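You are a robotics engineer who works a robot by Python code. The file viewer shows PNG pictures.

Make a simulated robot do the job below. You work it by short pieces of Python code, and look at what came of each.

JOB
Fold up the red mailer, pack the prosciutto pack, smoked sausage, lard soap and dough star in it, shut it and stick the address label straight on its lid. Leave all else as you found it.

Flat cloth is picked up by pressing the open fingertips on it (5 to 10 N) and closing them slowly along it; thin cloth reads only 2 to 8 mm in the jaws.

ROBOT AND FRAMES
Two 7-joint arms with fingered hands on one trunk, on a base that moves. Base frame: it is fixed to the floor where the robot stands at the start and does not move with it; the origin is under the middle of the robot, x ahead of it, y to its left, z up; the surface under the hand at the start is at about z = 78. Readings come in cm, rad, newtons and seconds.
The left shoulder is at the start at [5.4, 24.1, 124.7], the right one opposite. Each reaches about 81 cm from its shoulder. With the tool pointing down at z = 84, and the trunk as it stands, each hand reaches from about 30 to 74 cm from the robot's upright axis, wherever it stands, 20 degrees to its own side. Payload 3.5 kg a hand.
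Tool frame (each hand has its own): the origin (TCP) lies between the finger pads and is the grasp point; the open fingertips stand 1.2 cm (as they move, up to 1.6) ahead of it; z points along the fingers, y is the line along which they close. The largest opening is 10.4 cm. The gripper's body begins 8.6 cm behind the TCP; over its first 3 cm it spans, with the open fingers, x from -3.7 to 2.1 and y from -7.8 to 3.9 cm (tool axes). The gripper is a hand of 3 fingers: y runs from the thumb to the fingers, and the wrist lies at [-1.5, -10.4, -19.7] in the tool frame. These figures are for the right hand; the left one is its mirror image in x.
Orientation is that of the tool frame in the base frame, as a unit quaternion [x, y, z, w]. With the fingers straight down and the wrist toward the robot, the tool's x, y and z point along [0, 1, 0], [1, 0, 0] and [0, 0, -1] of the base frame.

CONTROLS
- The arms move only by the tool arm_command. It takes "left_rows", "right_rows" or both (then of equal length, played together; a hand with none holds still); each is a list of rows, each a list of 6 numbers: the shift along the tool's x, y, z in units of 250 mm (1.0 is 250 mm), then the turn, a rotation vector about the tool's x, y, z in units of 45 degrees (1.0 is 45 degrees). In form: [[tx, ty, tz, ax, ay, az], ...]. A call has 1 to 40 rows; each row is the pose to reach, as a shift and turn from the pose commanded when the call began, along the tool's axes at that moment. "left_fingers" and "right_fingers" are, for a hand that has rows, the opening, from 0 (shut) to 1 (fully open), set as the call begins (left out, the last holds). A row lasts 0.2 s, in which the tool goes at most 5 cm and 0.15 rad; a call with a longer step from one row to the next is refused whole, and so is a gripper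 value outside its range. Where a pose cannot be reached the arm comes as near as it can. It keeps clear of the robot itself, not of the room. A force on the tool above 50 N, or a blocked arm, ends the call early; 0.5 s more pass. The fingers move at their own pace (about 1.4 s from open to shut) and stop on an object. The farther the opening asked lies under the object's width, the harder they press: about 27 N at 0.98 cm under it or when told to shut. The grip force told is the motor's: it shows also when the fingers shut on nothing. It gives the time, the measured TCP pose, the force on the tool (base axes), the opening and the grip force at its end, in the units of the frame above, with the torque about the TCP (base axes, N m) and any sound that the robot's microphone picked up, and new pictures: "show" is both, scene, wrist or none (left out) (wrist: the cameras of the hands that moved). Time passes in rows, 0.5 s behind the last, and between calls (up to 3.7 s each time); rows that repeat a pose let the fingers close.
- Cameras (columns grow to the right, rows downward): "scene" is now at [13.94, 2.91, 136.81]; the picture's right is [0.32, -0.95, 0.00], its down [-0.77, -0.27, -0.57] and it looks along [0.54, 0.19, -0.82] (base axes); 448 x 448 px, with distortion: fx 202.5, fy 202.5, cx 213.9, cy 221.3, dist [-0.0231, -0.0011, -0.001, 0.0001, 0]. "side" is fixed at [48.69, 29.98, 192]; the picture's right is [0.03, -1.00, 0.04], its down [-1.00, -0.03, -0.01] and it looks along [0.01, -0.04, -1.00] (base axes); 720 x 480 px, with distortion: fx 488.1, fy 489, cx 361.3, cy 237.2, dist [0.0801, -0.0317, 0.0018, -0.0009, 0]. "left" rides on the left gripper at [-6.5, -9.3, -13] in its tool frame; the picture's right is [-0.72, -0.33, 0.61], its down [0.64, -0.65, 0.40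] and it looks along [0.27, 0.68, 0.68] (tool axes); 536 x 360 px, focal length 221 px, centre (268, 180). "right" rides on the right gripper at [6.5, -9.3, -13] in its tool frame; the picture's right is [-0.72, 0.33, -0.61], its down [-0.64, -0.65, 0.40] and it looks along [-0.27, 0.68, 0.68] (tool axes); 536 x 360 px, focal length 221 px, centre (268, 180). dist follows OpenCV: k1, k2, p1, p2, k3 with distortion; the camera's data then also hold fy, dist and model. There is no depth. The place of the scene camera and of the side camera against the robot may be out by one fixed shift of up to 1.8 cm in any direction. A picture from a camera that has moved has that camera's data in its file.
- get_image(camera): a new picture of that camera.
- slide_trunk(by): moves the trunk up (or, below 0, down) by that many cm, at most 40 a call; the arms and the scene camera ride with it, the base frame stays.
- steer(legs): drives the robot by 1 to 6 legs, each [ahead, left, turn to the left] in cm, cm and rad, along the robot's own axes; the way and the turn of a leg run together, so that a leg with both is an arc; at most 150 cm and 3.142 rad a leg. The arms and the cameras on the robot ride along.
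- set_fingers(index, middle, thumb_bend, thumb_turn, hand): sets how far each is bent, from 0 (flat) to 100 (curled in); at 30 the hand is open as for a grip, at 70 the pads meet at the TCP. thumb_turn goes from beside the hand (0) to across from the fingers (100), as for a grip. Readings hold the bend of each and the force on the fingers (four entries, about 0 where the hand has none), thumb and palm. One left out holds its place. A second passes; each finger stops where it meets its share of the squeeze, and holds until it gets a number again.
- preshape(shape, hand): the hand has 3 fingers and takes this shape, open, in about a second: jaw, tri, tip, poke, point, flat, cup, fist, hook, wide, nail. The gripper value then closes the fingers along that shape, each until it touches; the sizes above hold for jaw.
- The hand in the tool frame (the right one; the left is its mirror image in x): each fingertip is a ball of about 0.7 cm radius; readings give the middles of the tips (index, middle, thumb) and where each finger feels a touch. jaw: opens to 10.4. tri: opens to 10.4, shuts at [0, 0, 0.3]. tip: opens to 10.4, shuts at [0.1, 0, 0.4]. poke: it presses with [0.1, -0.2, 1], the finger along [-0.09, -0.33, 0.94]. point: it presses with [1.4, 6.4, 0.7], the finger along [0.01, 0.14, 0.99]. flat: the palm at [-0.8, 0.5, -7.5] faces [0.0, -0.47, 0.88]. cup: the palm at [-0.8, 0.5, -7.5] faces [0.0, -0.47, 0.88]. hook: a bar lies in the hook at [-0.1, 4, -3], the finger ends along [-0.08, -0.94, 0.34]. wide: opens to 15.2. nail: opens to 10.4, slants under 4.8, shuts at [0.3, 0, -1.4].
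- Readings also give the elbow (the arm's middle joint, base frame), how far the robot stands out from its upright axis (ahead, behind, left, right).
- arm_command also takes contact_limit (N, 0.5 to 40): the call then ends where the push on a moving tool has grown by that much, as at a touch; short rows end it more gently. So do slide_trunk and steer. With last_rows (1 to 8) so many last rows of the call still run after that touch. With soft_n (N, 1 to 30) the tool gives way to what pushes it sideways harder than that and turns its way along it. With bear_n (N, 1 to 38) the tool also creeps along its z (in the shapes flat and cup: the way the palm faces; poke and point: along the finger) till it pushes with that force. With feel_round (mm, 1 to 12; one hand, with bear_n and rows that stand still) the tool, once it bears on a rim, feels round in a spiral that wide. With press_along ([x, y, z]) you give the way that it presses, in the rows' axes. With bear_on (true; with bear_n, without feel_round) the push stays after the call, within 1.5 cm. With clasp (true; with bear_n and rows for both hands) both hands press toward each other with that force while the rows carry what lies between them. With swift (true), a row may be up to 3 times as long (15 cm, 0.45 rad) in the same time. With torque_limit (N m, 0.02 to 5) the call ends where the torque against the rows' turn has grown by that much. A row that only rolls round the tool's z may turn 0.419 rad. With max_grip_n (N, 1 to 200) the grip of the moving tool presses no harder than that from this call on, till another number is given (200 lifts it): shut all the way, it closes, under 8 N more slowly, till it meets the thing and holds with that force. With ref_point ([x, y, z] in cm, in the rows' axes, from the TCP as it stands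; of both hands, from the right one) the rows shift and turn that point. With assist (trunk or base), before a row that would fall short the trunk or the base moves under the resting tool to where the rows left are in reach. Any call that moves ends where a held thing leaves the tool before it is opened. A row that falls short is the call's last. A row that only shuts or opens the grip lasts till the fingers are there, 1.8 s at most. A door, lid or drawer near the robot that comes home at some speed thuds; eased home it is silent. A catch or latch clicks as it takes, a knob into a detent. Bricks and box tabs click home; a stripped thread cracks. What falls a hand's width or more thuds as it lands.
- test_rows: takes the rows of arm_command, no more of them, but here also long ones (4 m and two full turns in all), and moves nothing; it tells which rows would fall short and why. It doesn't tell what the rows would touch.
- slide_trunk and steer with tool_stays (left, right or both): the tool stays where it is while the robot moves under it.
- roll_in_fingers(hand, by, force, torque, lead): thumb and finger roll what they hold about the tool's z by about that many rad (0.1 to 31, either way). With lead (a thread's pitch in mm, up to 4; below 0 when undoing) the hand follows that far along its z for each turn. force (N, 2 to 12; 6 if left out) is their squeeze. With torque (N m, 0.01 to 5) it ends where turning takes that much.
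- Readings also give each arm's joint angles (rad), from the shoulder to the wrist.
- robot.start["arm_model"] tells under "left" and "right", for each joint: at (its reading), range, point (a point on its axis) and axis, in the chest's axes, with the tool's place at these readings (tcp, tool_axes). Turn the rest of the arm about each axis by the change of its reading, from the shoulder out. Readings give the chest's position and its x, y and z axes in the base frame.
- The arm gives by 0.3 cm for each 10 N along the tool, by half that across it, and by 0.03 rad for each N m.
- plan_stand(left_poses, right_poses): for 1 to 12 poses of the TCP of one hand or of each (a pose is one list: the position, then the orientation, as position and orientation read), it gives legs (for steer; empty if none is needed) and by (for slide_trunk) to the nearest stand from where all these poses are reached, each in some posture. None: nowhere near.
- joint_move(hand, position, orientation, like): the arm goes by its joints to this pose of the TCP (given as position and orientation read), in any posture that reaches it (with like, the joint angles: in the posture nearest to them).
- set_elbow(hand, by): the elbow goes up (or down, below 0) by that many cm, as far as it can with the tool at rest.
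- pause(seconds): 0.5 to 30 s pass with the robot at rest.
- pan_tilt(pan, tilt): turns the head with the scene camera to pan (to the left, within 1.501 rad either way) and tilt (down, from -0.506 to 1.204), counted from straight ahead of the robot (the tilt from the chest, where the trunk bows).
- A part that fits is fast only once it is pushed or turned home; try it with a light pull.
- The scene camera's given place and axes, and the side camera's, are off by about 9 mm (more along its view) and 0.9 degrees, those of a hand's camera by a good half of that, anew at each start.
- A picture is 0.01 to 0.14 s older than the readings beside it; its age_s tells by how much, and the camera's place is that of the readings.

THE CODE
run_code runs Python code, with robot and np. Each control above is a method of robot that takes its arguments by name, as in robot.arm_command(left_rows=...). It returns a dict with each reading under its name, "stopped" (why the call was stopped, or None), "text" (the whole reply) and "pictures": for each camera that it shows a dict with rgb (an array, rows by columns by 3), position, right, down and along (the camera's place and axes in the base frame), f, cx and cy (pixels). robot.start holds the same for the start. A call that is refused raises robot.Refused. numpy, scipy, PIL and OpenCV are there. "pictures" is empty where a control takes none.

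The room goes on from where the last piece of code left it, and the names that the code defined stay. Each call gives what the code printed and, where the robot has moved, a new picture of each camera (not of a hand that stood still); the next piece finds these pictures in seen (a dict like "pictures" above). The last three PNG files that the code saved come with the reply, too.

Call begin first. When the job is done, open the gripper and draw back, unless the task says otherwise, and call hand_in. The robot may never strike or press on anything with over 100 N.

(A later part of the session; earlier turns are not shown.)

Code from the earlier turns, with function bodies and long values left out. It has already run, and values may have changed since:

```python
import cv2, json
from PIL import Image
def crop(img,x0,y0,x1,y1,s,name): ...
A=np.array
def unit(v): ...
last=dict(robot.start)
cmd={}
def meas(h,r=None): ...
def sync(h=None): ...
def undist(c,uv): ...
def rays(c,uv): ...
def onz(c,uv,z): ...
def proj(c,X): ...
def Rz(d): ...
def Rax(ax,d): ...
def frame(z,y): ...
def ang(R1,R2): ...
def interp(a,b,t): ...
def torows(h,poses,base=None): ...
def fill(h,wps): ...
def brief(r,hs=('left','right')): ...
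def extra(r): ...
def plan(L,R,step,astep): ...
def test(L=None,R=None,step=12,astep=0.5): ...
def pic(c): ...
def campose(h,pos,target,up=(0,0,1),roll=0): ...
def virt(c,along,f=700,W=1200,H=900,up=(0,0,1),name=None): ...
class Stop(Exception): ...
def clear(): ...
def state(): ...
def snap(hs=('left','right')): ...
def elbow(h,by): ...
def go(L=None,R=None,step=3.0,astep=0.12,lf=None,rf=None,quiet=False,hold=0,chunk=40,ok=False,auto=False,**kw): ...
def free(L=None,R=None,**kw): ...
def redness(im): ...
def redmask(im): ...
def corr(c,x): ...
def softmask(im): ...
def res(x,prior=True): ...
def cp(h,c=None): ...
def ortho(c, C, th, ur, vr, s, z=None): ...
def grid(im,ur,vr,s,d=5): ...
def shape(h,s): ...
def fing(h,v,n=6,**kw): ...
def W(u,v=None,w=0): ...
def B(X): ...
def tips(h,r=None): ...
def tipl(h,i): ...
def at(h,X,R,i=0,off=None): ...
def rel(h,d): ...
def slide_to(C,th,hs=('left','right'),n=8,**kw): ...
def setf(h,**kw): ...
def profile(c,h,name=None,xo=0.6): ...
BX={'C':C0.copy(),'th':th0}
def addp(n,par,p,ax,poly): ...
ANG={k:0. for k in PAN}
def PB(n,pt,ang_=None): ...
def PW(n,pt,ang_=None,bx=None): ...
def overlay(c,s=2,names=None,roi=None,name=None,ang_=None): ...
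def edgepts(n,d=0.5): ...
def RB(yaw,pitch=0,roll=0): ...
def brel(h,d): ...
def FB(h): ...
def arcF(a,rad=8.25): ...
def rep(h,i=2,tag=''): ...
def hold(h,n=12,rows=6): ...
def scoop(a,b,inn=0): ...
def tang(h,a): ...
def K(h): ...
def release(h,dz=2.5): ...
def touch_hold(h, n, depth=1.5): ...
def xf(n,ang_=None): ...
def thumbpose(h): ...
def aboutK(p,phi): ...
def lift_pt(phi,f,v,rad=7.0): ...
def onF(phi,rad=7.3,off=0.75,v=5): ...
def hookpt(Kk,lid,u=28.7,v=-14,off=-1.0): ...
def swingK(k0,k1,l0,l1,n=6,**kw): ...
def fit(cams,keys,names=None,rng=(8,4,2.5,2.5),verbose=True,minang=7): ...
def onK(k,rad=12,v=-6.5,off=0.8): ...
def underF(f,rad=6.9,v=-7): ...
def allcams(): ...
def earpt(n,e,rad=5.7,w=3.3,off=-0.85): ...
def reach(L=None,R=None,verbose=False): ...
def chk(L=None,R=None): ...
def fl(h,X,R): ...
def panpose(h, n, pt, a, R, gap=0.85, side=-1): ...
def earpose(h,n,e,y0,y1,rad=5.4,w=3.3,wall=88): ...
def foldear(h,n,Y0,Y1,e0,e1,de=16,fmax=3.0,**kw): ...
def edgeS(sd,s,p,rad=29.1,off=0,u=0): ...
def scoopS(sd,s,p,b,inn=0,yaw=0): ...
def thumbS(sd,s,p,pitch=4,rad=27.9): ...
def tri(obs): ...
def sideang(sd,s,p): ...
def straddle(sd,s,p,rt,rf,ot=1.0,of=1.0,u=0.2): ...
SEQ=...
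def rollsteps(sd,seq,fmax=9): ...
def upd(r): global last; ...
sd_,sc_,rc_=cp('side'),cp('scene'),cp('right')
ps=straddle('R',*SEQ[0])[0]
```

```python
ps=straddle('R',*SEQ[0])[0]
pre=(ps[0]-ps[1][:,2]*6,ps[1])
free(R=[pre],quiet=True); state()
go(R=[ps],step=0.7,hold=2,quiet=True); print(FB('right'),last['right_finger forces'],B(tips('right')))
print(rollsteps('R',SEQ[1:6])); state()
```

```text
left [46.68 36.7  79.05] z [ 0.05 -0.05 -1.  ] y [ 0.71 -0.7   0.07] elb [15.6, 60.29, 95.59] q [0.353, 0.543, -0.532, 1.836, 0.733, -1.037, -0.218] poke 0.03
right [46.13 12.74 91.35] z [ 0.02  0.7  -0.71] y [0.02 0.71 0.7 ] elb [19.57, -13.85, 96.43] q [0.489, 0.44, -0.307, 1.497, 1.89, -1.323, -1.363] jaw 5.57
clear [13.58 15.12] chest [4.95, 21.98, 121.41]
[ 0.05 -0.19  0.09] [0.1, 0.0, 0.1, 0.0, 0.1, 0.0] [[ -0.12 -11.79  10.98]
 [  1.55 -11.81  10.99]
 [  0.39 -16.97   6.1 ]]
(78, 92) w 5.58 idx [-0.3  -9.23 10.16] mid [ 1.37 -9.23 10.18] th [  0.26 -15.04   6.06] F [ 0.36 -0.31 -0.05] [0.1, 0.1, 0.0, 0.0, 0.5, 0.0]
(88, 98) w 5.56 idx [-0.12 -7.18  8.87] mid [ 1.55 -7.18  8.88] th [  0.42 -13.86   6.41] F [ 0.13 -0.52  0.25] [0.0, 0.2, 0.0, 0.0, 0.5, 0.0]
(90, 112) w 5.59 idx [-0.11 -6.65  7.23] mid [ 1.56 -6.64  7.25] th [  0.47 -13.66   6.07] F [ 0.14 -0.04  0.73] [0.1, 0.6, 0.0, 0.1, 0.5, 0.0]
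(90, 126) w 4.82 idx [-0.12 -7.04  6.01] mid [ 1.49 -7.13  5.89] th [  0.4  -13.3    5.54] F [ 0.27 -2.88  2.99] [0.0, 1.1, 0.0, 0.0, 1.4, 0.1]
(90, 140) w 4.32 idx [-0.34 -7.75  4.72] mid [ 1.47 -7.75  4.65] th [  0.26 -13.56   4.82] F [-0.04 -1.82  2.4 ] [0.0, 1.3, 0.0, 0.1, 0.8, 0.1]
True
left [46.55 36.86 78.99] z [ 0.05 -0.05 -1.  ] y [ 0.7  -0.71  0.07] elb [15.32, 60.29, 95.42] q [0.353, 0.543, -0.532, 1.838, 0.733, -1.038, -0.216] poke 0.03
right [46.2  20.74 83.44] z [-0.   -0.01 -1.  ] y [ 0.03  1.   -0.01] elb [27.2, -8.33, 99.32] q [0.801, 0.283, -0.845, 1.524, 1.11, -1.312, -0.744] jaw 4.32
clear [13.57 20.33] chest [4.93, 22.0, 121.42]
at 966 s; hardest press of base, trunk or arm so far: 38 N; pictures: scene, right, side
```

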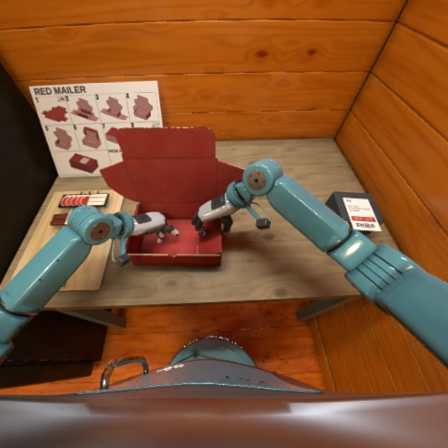

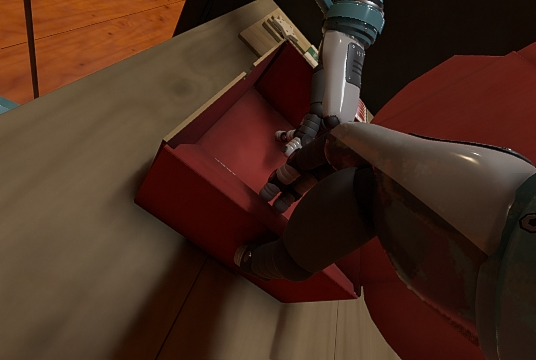

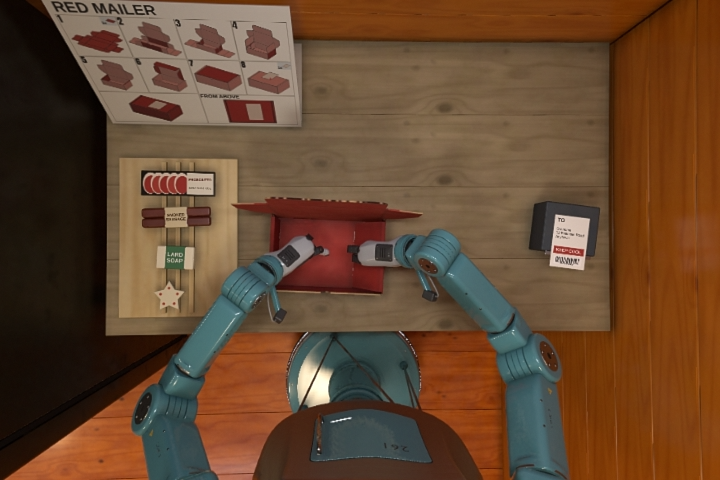

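```python
okk=rollsteps('R',SEQ[6:],fmax=14); print(okk)
if okk:
    r=go(R=[(W(0.2,-11.9,3.9),RB(90,0))],step=0.15,hold=6,rf=0.0,ok=True)
    print(r['text'][:1500])
    r=upd(robot.pause(seconds=2)); print(B(tips('right')),last['right_width'],last['right_finger forces'])
```

```text
(90, 152) w 3.31 idx [-0.27 -8.82  4.19] mid [ 1.45 -8.74  4.19] th [  0.29 -13.52   4.52] F [ 0.37 -2.    2.92] [0.7, 1.0, 0.1, 0.0, 2.1, 0.0]
(90, 163) w 2.64 idx [-0.29 -9.39  3.47] mid [ 1.4  -9.32  3.46] th [  0.31 -13.24   3.79] F [-0.37 -4.61  6.34] [0.7, 0.9, 0.0, 0.1, 1.8, 0.1]
(90, 172) w 2.38 idx [  0.   -10.13   3.36] mid [ 1.57 -9.99  3.4 ] th [  0.44 -13.54   3.59] F [-0.26 -0.91  5.26] [8.2, 3.9, 0.0, 0.1, 12.2, 0.0]
True
t=973.8 | R p=[46.1  19.3  82.13] F=[-0.5  1.  -0.4] w=1.86 ff=[13.5  7.1  0.1  0.  18.9  0.1]
t: 973.8
left_position: [46.56, 36.85, 79.0]
left_orientation: [0.924, 0.382, 0.012, 0.03]
left_force: [-1.9, 0.1, 19.9]
left_mean force: [-1.07, 0.38, 19.85]
left_still pressing with: 20
left_wrist_torque: [0.01, 0.22, -0.05]
left_width: 0.03
left_gripper_force: 0.0
left_shape: poke
left_bend: [75.0, 93.0, 0.0, 8.0]
left_finger forces: [19.3, 0.1, 0.0, 0.0, 0.0, 0.1]
left_fingertips: [[-0.37, -0.86, -0.21], [0.93, -0.38, -4.74], [-3.75, 3.83, -2.96]]
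left_touch: [[-0.74, -0.86, 0.58], -, -]
left_joint angles: [0.353, 0.543, -0.532, 1.838, 0.733, -1.038, -0.216]
left_elbow: [15.65, 60.41, 95.95]
right_position: [46.1, 19.3, 82.13]
right_orientation: [0.012, 1.0, 0.0, -0.001]
right_force: [-0.5, 1.0, -0.4]
right_mean force: [1.18, 2.66, 0.12]
right_wrist_torque: [0.1, -0.03, -0.01]
right_width: 1.86
right_gripper_force: 27.6
right_shape: jaw
right_bend: [65.0, 64.0, 63.0, 100.0]
right_finger forces: [13.5, 7.1, 0.1, 0.0, 18.9, 0.1]
right_fingertips: [[0.5, 1.49, 0.29], [-1.05, 1.56, 0.3], [-0.01, -1.33, 0.18]]
right_touch: [[0.45, 1.1, 0.46], [-1.16, 1.16, 0.36], [-0.11, -0.78, 0.15]]
right_joint angles: [0.775, 0.314, -0.836, 1.517, 1.131, -1.293, -0.792]
right_elbow: [26.42, -9.15, 98.62]
right joints allow a turn about the tool's z of: [1.92, -1.92]
trunk travel left (down, up): [-30.8, 44.6]
robot x, y, heading: [0.8, 21.92, 0.005]
stands out: [51.8, 24.0, 45.8, 38.9]
chest position: [4.94, 22.01, 121.42]
chest axes: [[0.9927, 0.0019, -0.1206], [-0.0019, 1.0, 0.0002], [0.1
[[ -0.29 -11.47   3.56]
 [  1.43 -11.52   3.56]
 [  0.31 -13.38   3.62]] 1.02 [11.1, 7.6, 0.0, 0.1, 21.9, 0.0]
at 976 s; hardest press of base, trunk or arm so far: 38 N; pictures: scene, right, side
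```

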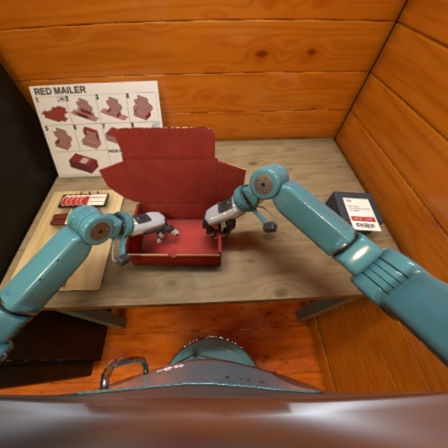

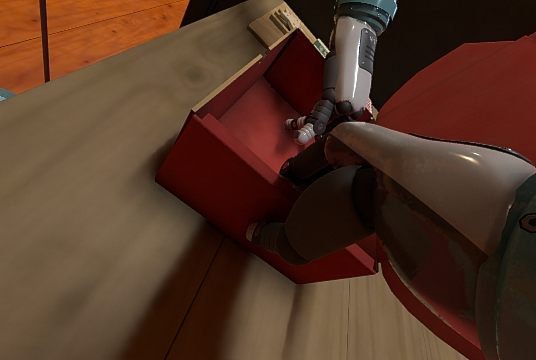

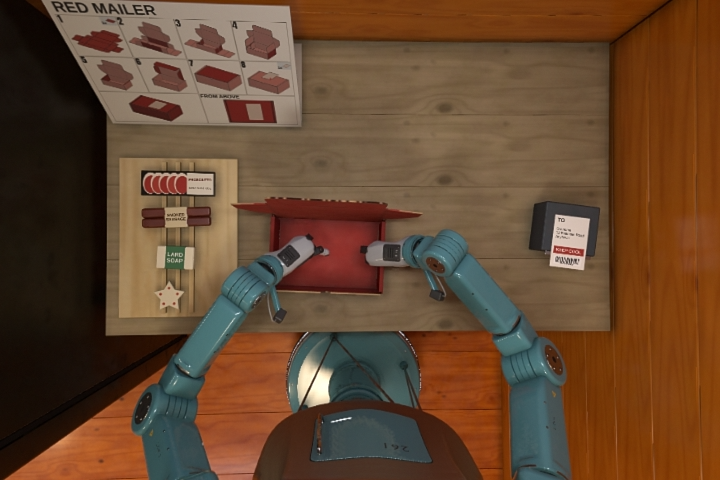

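```python
print(r['text'][-500:]); print([k for k in last if 'sound' in k or 'heard' in k])
r=upd(robot.pause(seconds=2)); print(last['right_width'],last['right_finger forces'],FB('right'))
fing('right',0.25,n=6)
print(B(tips('right')))
```

```text
.26], [-1.14, 0.53, 0.19], [0.02, -0.52, 0.29]]
right_joint angles: [0.775, 0.318, -0.836, 1.517, 1.127, -1.295, -0.792]
right_elbow: [26.61, -9.35, 99.01]
trunk travel left (down, up): [-30.8, 44.6]
robot x, y, heading: [0.79, 21.92, 0.005]
stands out: [51.9, 24.0, 45.8, 39.0]
chest position: [4.94, 21.97, 121.42]
chest axes: [[0.9927, 0.0019, -0.1206], [-0.0019, 1.0, 0.0005], [0.1206, -0.0003, 0.9927]]
head pan, tilt: [0.0, 0.96]
hardest press of base, trunk or arm so far: 38 N
stops so far: 1
[]
1.02 [11.2, 7.6, 0.1, 0.1, 22.0, 0.0] [ 0.4  -3.18  0.14]
   > heard: click, click
right 0.25 bend [60.0, 60.0, 62.0, 100.0] tips [[0.6, 1.96, 0.38], [-1.14, 1.98, 0.44], [0.01, -2.08, 0.27]] w 2.44 g 0.2 F [0.3, -0.6, 0.7] ff [0.0, 0.0, 0.0, 0.0, 0.0, 0.0]
[[ -0.33 -10.14   3.55]
 [  1.41 -10.12   3.48]
 [  0.27 -14.18   3.67]]
at 981 s; hardest press of base, trunk or arm so far: 38 N; pictures: scene, right, side
```

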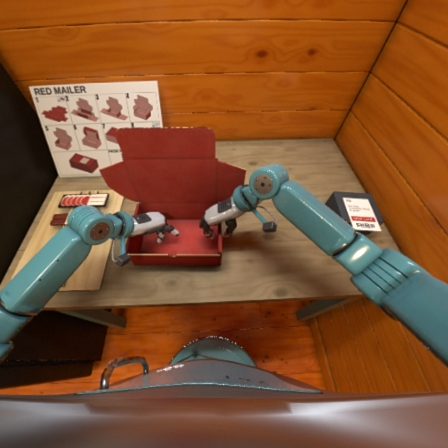

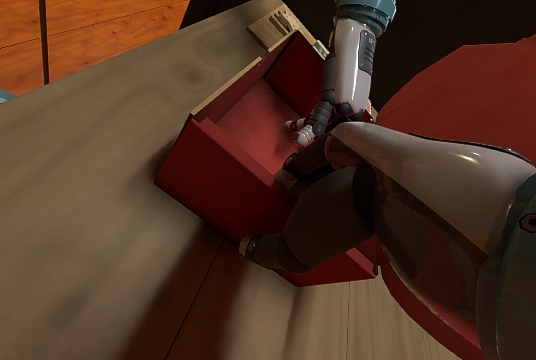

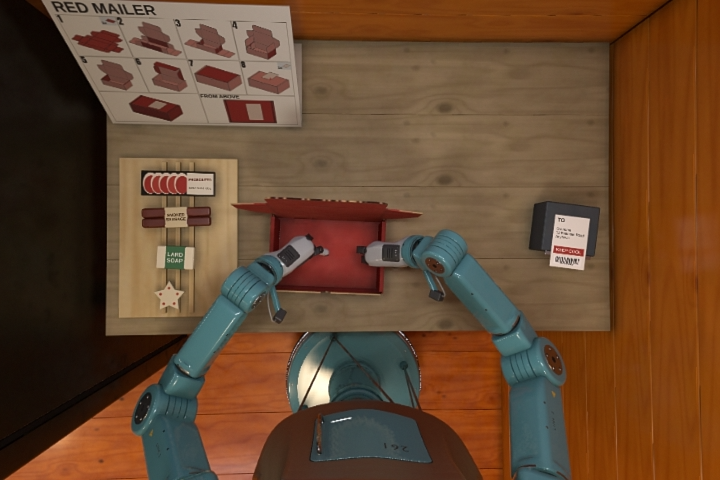

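```python
HEARD=[]
def upd(r):
    global last
    for h in ('left','right'):
        if h+'_force' in r and h+'_mean force' not in r: last.pop(h+'_mean force',None)
    for k,v in r.items(): last[k]=v
    for l in r.get('text','').split('\n'):
        if l.startswith('heard'): HEARD.append((r.get('t'),l)); print('   >>',l)
    return r
ANG.update(SR=90,PR=90,IR=90)
go(R=[brel('right',[0,0,12])],step=1.5,quiet=True); print(FB('right'))
release('left',1.5)
go(L=[brel('left',[0,0,12])],step=1.5,quiet=True); print(FB('left'))
free(L=[(W(-6,22,19),RB(-45,0))],R=[(W(-6,-22,19),RB(45,0))],quiet=True)
state()
sd_,sc_=cp('side'),cp('scene')
fit([sd_,sc_],['x','y','th','K','lid','F','T'],rng=(5,3,2.5))
overlay(sd_,4,roi=(220,180,440,310),name='a.png'); crop(sd_,(220,180,440,310),4,'b.png') if False else Image.fromarray(cv2.resize(sd_['rgb'][180:310,220:440],None,fx=4,fy=4,interpolation=cv2.INTER_CUBIC)).save('b.png')
overlay(sc_,4,roi=(90,115,260,280),name='c.png')
```

```text
[0.1 0.1 1. ]
t=984.0 | L p=[46.34 36.93 79.49] F=[ 0.6 -0.7 -0.1] w=0.03 ff=[0.1 0.  0.  0.  0.  0. ] ERR 1.43/0.025
[ 0.  -0.1 -0.4]
left elbow [13.24, 68.16, 101.45] [ 5.48 10.52] None
left elbow [13.95, 64.96, 98.3] [9.68 9.52] None
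left [40.7  53.51 97.2 ] z [-0. -0. -1.] y [ 0.69 -0.72  0.  ] elb [13.95, 64.96, 98.3] q [0.3, 0.644, 0.274, 2.173, 1.192, -1.794, -0.396] poke 0.03
right [39.58  9.26 97.33] z [-0. -0. -1.] y [ 0.72  0.69 -0.  ] elb [22.18, -19.04, 100.93] q [0.661, 0.654, -0.557, 2.402, 0.878, -1.623, 0.33] jaw 2.44
clear [9.68 9.52] chest [5.05, 22.08, 121.3]
fit x=46.10(0.1) y=31.37(0.1) th=-1.02(0.4) K=82.43(2.7) lid=5.70(4.8) F=96.57(8.8) T=0.13(5.8) n 271 med 0.25
at 992 s; hardest press of base, trunk or arm so far: 38 N; pictures: scene, right, left, side, a.png, b.png, c.png
```

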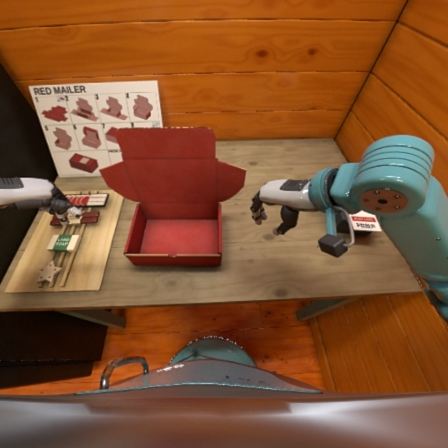

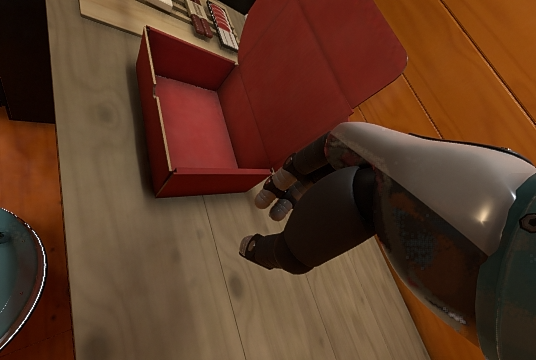

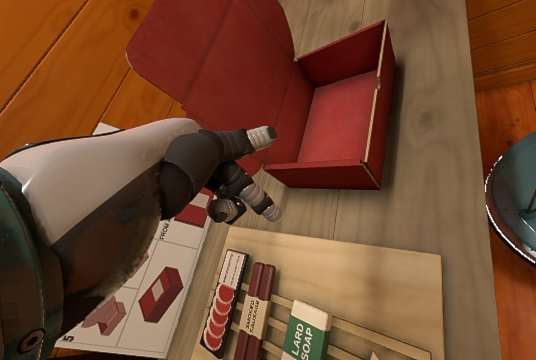

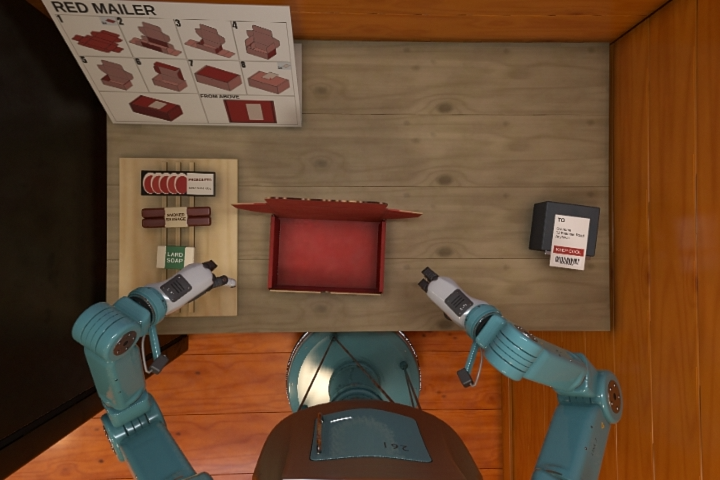

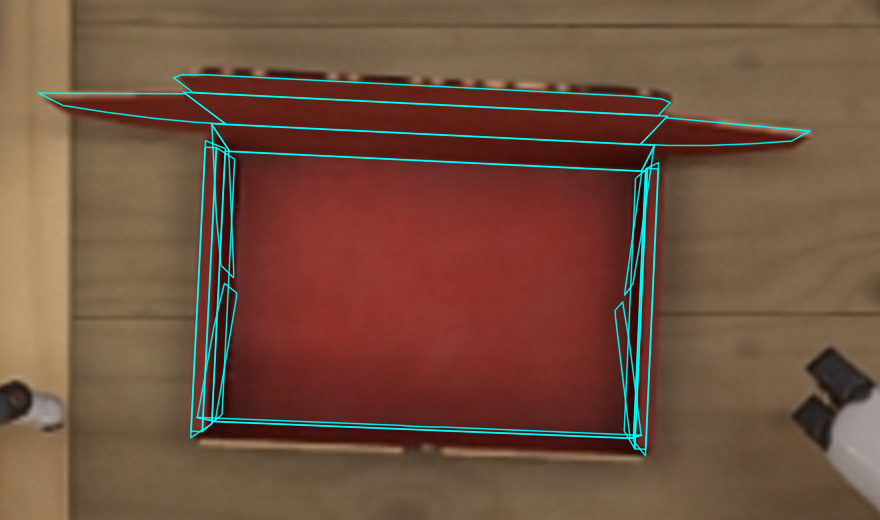

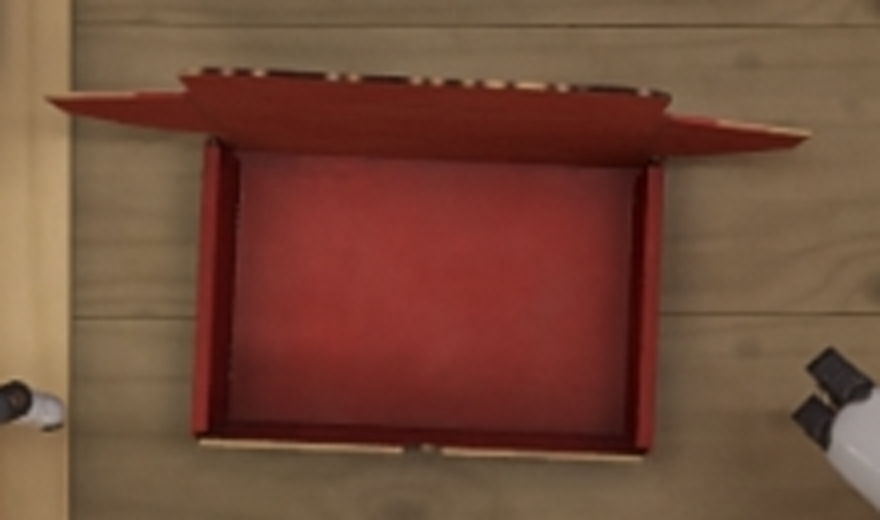

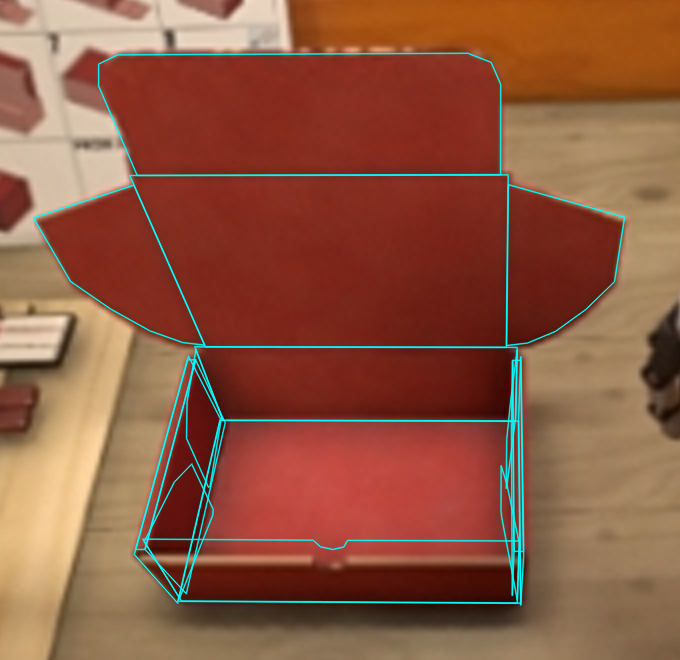

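```python
ANG['F']=87
cams=allcams()
overlay(cams[1],4,roi=(120,10,330,220),name='a.png'); overlay(cams[3],4,roi=(230,10,420,210),name='b.png')
Image.fromarray(np.hstack([cv2.resize(cams[1]['rgb'][10:220,120:300],None,fx=4,fy=4,interpolation=cv2.INTER_CUBIC),cv2.resize(cams[3]['rgb'][0:210,240:420],None,fx=4,fy=4,interpolation=cv2.INTER_CUBIC)])).save('c.png')
```

```text
at 992 s; hardest press of base, trunk or arm so far: 38 N; pictures: a.png, b.png, c.png
```

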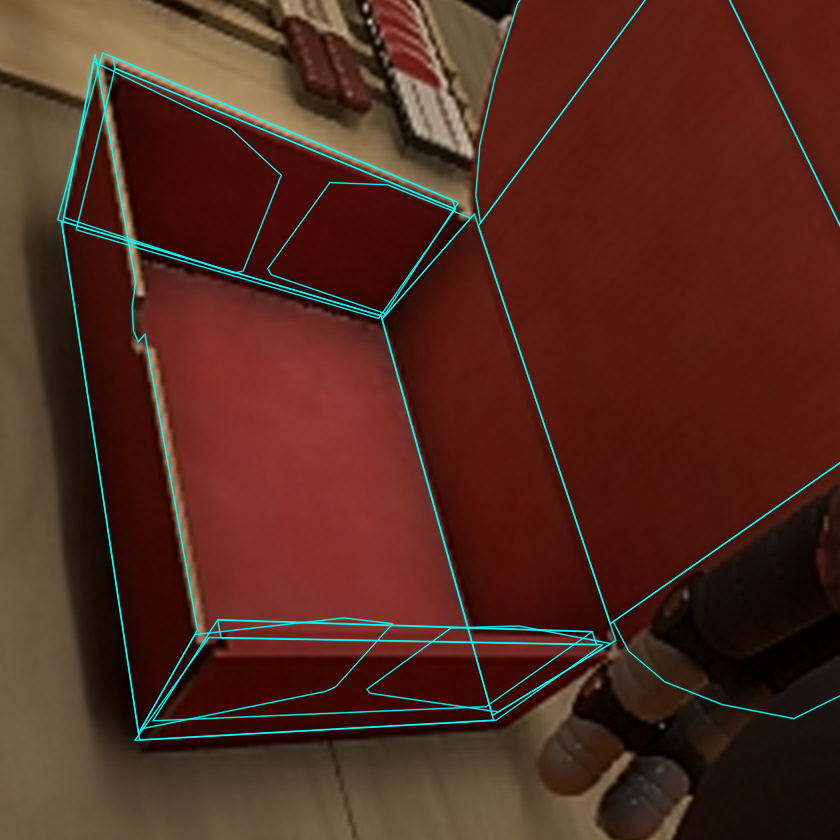

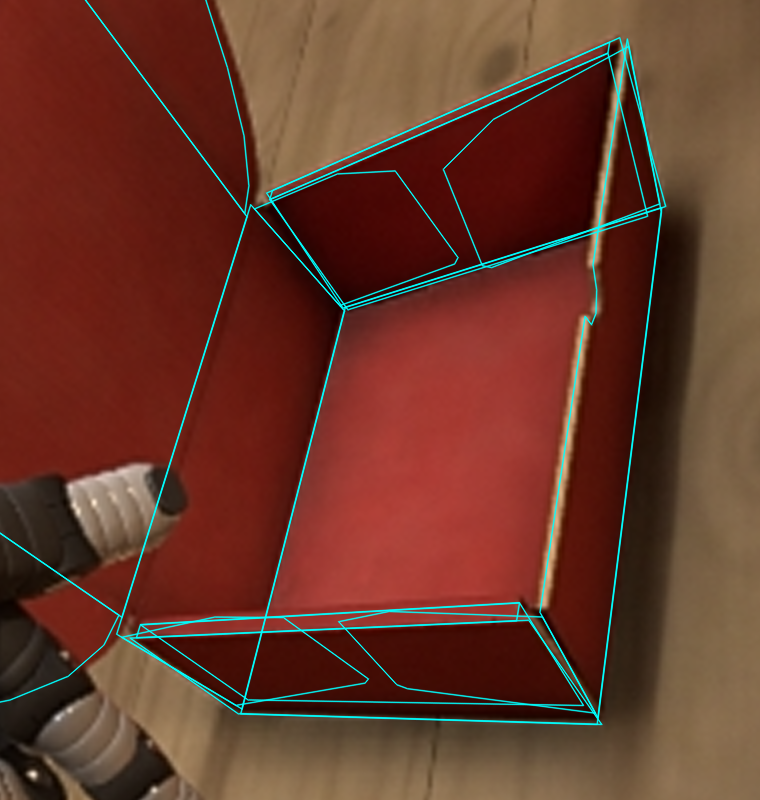

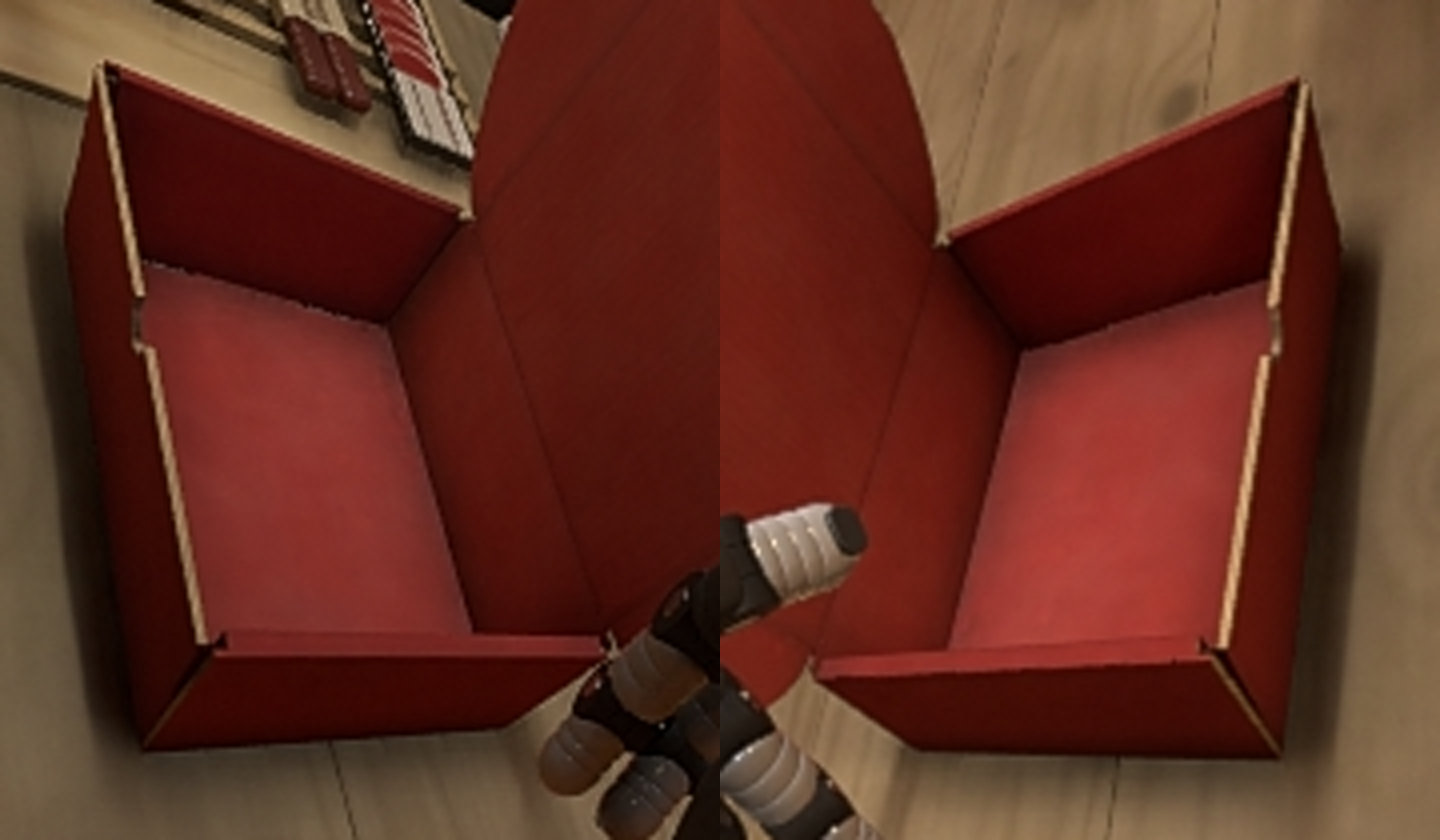

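```python
BX['C'][1]=31.05; ANG['K']=85; ANG['lid']=2
shape('left','jaw'); fing('left',0.3)
free(L=[(W(0,12,14),RB(-90,0))],quiet=True)
go(L=[(W(0,12.0,2.6),RB(-90,0))],step=1.0,hold=2,quiet=True); print(FB('left'),last['left_finger forces'],B(tips('left')))
r=go(L=[cmd['left']],hold=8,lf=0.0,ok=True)
r=upd(robot.pause(seconds=2)); print(B(tips('left')),last['left_width'],last['left_finger forces'],FB('left'))
fing('left',0.3,n=6)
state()
```

```text
left jaw bend [34.0, 37.0, 0.0, 0.0] tips [[-0.28, 5.19, 0.53], [1.07, 5.08, 0.53], [-3.84, 4.2, -3.58]] w 3.92
left 0.3 bend [46.0, 59.0, 100.0, 0.0] tips [[0.01, 3.95, 0.25], [1.07, 2.08, 0.42], [-1.46, 4.62, -3.76]] w 1.7 g 0.1 F [-1.1, -0.4, 0.7] ff [0.0, 0.0, 0.0, 0.1, 0.1, 0.0]
[ 0.16 -0.04 -0.17] [0.0, 0.1, 0.0, 0.1, 0.0, 0.0] [[-0.23  8.12  2.35]
 [ 0.91  9.79  2.32]
 [-1.67  7.22  6.57]]
t=1008.2 | L p=[46.16 42.92 81.07] F=[-0.5  0.3  0.4] w=0.18 ff=[0.  0.3 0.  0.  0.  0. ]
[[-0.36  9.39  2.5 ]
 [ 0.86 12.58  2.85]
 [-2.59  7.1   5.88]] 0.06 [0.0, 0.4, 0.1, 0.0, 0.0, 0.1] [-0.09 -0.36  0.01]
left 0.3 bend [52.0, 58.0, 100.0, 0.0] tips [[-0.13, 3.0, 0.47], [1.16, 2.3, 0.29], [-1.74, 4.58, -3.63]] w 1.37 g 0.0 F [0.4, 0.0, 0.0] ff [0.0, 0.1, 0.0, 0.0, 0.0, 0.1]
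left [46.16 42.93 81.07] z [-0. -0. -1.] y [-0.02 -1.    0.  ] elb [20.84, 59.83, 97.64] q [0.567, 0.51, -0.382, 1.496, 1.237, -1.553, -1.241] jaw 1.37
right [39.58  9.25 97.31] z [-0. -0. -1.] y [ 0.72  0.69 -0.  ] elb [22.18, -19.04, 100.93] q [0.66, 0.654, -0.557, 2.4, 0.876, -1.621, 0.328] jaw 2.44
clear [14.38  9.52] chest [5.11, 22.01, 121.42]
at 1017 s; hardest press of base, trunk or arm so far: 38 N; pictures: scene, left, side
```

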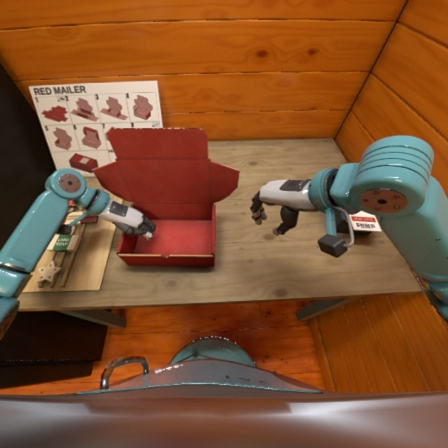

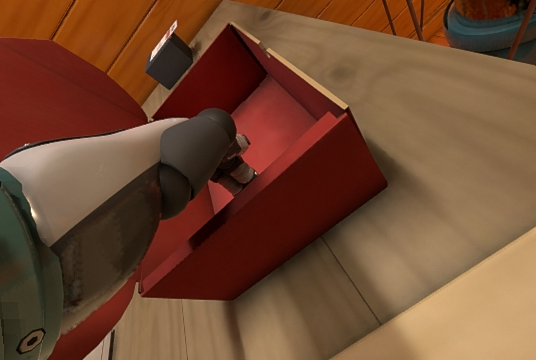

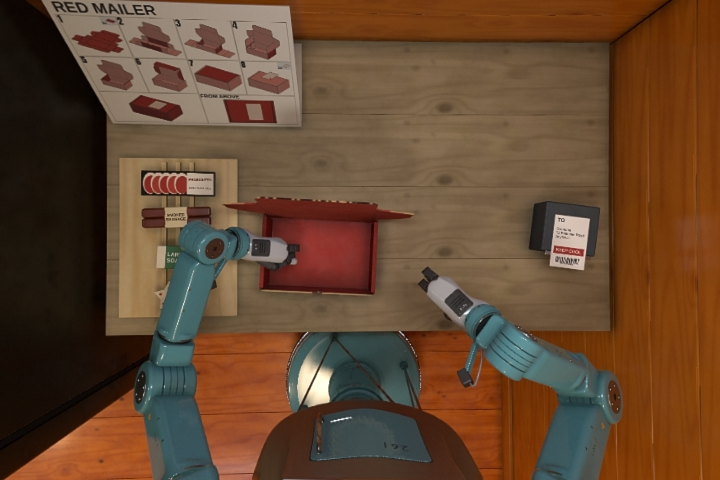

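```python
go(L=[brel('left',[0,-2,0])],step=1,quiet=True)
go(L=[brel('left',[0,0,16])],step=1.5,quiet=True)
print(last['left_bend'])
r=upd(robot.set_fingers(hand='left',index=30,middle=30,thumb_bend=30,thumb_turn=100)); print(r['left_bend'],r['left_finger forces'],r['stopped'])
r=upd(robot.pause(seconds=1)); print(r['left_bend'],r['left_fingertips'])
```

```text
[52.0, 58.0, 100.0, 0.0]
[32.0, 30.0, 32.0, 52.0] [0.0, 0.0, 0.0, 0.1, 0.1, 0.0] None
[31.0, 30.0, 32.0, 85.0] [[-0.67, 5.82, 0.3], [1.07, 5.88, 0.33], [-1.84, -6.07, 0.1]]
at 1025 s; hardest press of base, trunk or arm so far: 38 N; pictures: scene, left, side
```

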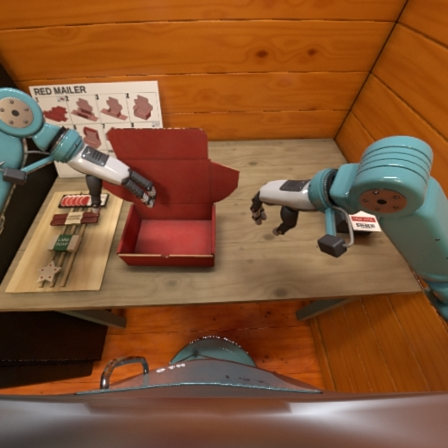

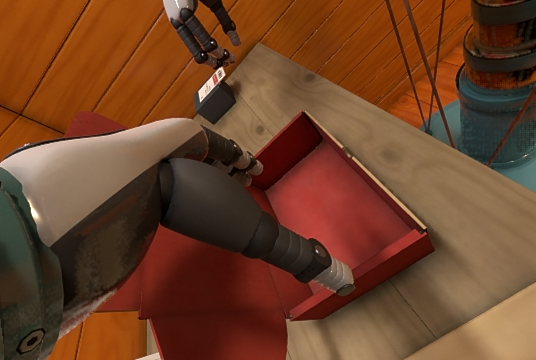

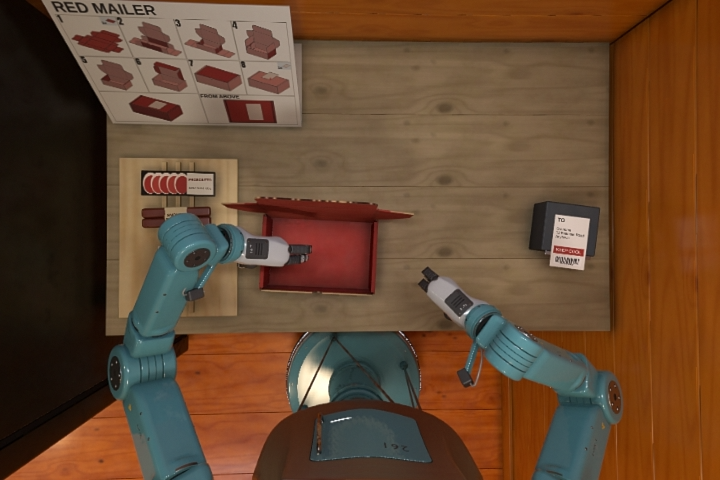

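```python
shape('left','jaw'); fing('left',0.3)
assert last['left_bend'][3]>95 and last['left_fingertips'][2][1]<-1.5
BX['C'][1]+=2.0
sd_,sc_=cp('side'),cp('scene')
fit([sd_,sc_],['x','y','th','K','lid'],rng=(6,4,2.5,2.5))
overlay(sd_,4,roi=(220,180,440,310),name='a.png')
```

```text
left jaw bend [31.0, 30.0, 14.0, 97.0] tips [[-0.67, 5.82, 0.3], [1.07, 5.88, 0.33], [0.02, -6.0, 0.12]] w 9.85
left 0.3 bend [58.0, 58.0, 58.0, 100.0] tips [[-0.58, 2.35, 0.37], [1.04, 2.32, 0.31], [0.02, -2.21, 0.23]] w 3.07 g 0.0 F [-1.0, 0.5, -0.1] ff [0.1, 0.0, 0.0, 0.1, 0.1, 0.0]
fit x=46.38(0.1) y=33.14(0.1) th=-1.57(0.4) K=84.48(2.5) lid=4.08(3.3) n 272 med 0.29
at 1029 s; hardest press of base, trunk or arm so far: 38 N; pictures: scene, left, side, a.png
```

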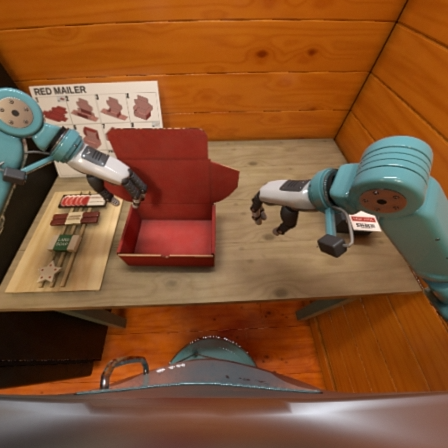

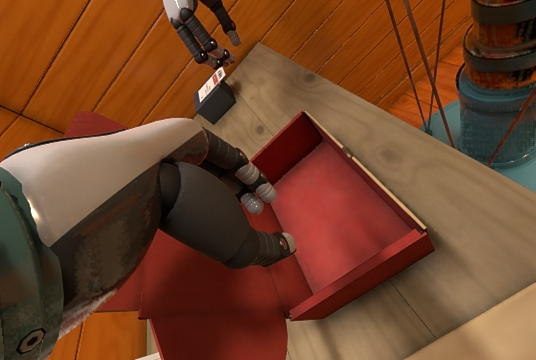

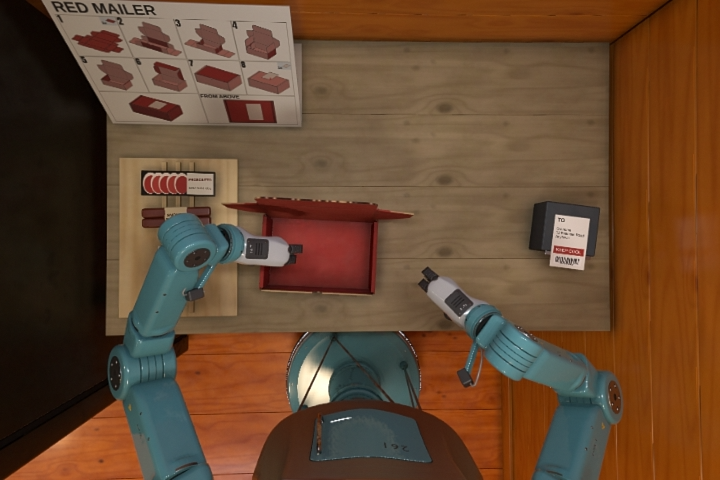

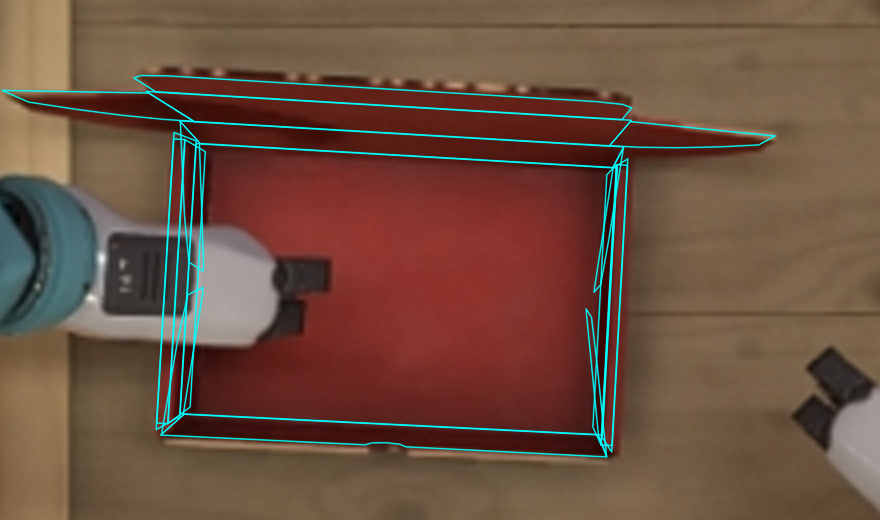

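```python
BX['C'][1]-=0.3; BX['th']=-1.0
free(L=[(W(0,12,14),RB(-90,0))],quiet=True)
go(L=[(W(0,12.0,2.8),RB(-90,0))],step=1.0,hold=2,quiet=True); print(FB('left'),last['left_finger forces'],B(tips('left')))
r=go(L=[cmd['left']],hold=8,lf=0.0,ok=True)
r=upd(robot.pause(seconds=2)); print(B(tips('left')),last['left_width'],last['left_finger forces'],FB('left'))
fing('left',0.3,n=6)
go(L=[brel('left',[0,0,12])],step=1.5,quiet=True)
state()
```

```text
[ 0.05 -0.3  -0.06] [0.0, 0.0, 0.1, 0.1, 0.0, 0.0] [[-0.54  9.51  2.3 ]
 [ 1.08  9.54  2.36]
 [ 0.07 14.07  2.42]]
t=1035.6 | L p=[46.63 44.7  80.99] F=[0.2 0.8 0.3] w=0.21 ff=[16.5 10.5  0.   0.  26.8  0. ]
[[-0.54 11.23  2.26]
 [ 0.93 11.02  2.27]
 [-0.07 12.79  2.36]] 0.28 [16.4, 11.4, 0.0, 0.0, 27.7, 0.1] [ 0.12 -0.24  0.11]
left 0.3 bend [58.0, 58.0, 57.0, 100.0] tips [[-0.56, 2.26, 0.37], [1.11, 2.33, 0.42], [0.01, -2.29, 0.22]] w 3.2 g 0.1 F [-0.5, 0.3, -0.4] ff [0.1, 0.0, 0.0, 0.0, 0.0, 0.1]
left [46.75 44.77 93.09] z [-0. -0. -1.] y [-0.02 -1.    0.  ] elb [23.51, 63.72, 102.92] q [0.757, 0.661, -0.403, 1.67, 1.452, -1.691, -1.004] jaw 3.2
right [39.59  9.25 97.31] z [-0. -0. -1.] y [ 0.72  0.69 -0.  ] elb [21.67, -18.91, 101.25] q [0.658, 0.654, -0.557, 2.4, 0.874, -1.62, 0.328] jaw 2.44
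clear [10.18  9.52] chest [5.1, 22.01, 121.48]
at 1042 s; hardest press of base, trunk or arm so far: 38 N; pictures: scene, left, side
```

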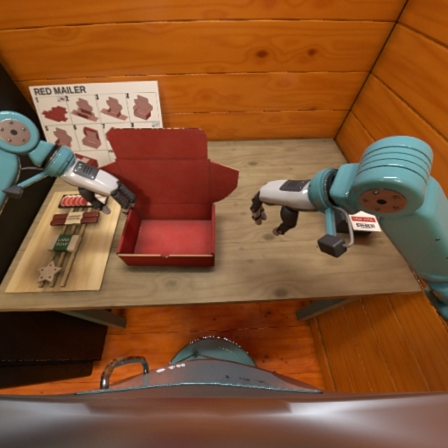

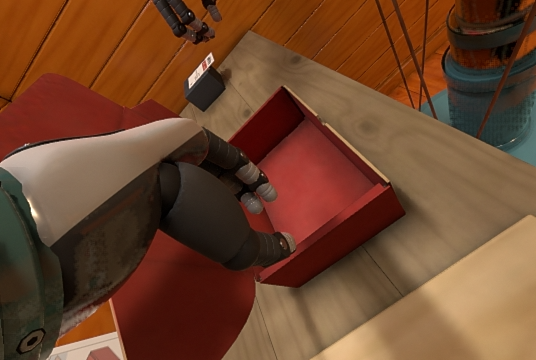

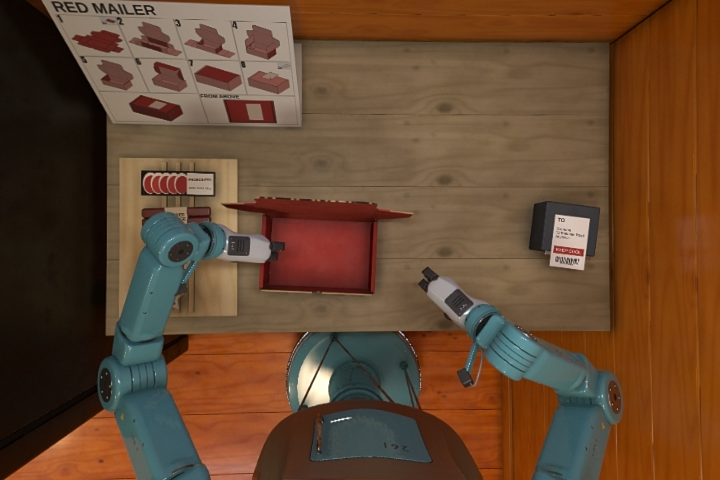

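```python
fing('left',0.0,n=5)
free(L=[(W(-1,-3,10),RB(-90,0))],quiet=True)
cl_=cp('left'); print(B(cl_['position']))
free(L=[(W(-1,14,16),RB(-90,0))],quiet=True)
fing('right',0.0,n=5)
free(R=[(W(-1,-12,16),RB(90,0)),(W(-1,3,10),RB(90,0))],quiet=True)
cr_=cp('right'); print(B(cr_['position']))
def facev(c,sg,s=50):
    # view of the floor strip along an inner wall
    uu=np.arange(-8.5,8.5,1/s); vv=sg*np.arange(14.5,8.5,-1/s)
    U,V=np.meshgrid(uu,vv); X=np.array([W(0,0,0)])+U.reshape(-1,1)*Rz(BX['th'])[:,0]+V.reshape(-1,1)*Rz(BX['th'])[:,1]
    uv=proj(c,X).reshape(*U.shape,2).astype(np.float32)
    im=cv2.remap(c['rgb'],uv[...,0],uv[...,1],cv2.INTER_CUBIC)
    return np.clip((im/255.)**0.6*255,0,255).astype(np.uint8)
Image.fromarray(np.vstack([facev(cl_,-1),facev(cr_,1)])).save('a.png')
Image.fromarray(cl_['rgb']).resize((1072,720),Image.BICUBIC).save('b.png')
Image.fromarray(cr_['rgb']).resize((1072,720),Image.BICUBIC).save('c.png')
```

```text
left 0.0 bend [71.0, 72.0, 74.0, 100.0] tips [[-0.63, 0.2, 0.46], [1.2, -0.17, 0.18], [0.17, -0.1, 0.13]] w 0.01 g 27.0 F [-0.7, -0.2, -0.4] ff [0.1, 0.1, 0.0, 0.0, 0.1, 0.0]
[-6.87  6.93 23.1 ]
right 0.0 bend [71.0, 71.0, 71.0, 100.0] tips [[0.57, 0.19, 0.42], [-0.98, 0.21, 0.28], [-0.22, -0.08, 0.14]] w 0.0 g 27.3 F [0.0, 0.4, 0.1] ff [0.0, 0.0, 0.1, 0.0, 0.0, 0.0]
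[-7.16 -6.77 23.26]
at 1057 s; hardest press of base, trunk or arm so far: 38 N; pictures: scene, right, left, side, a.png, b.png, c.png
```

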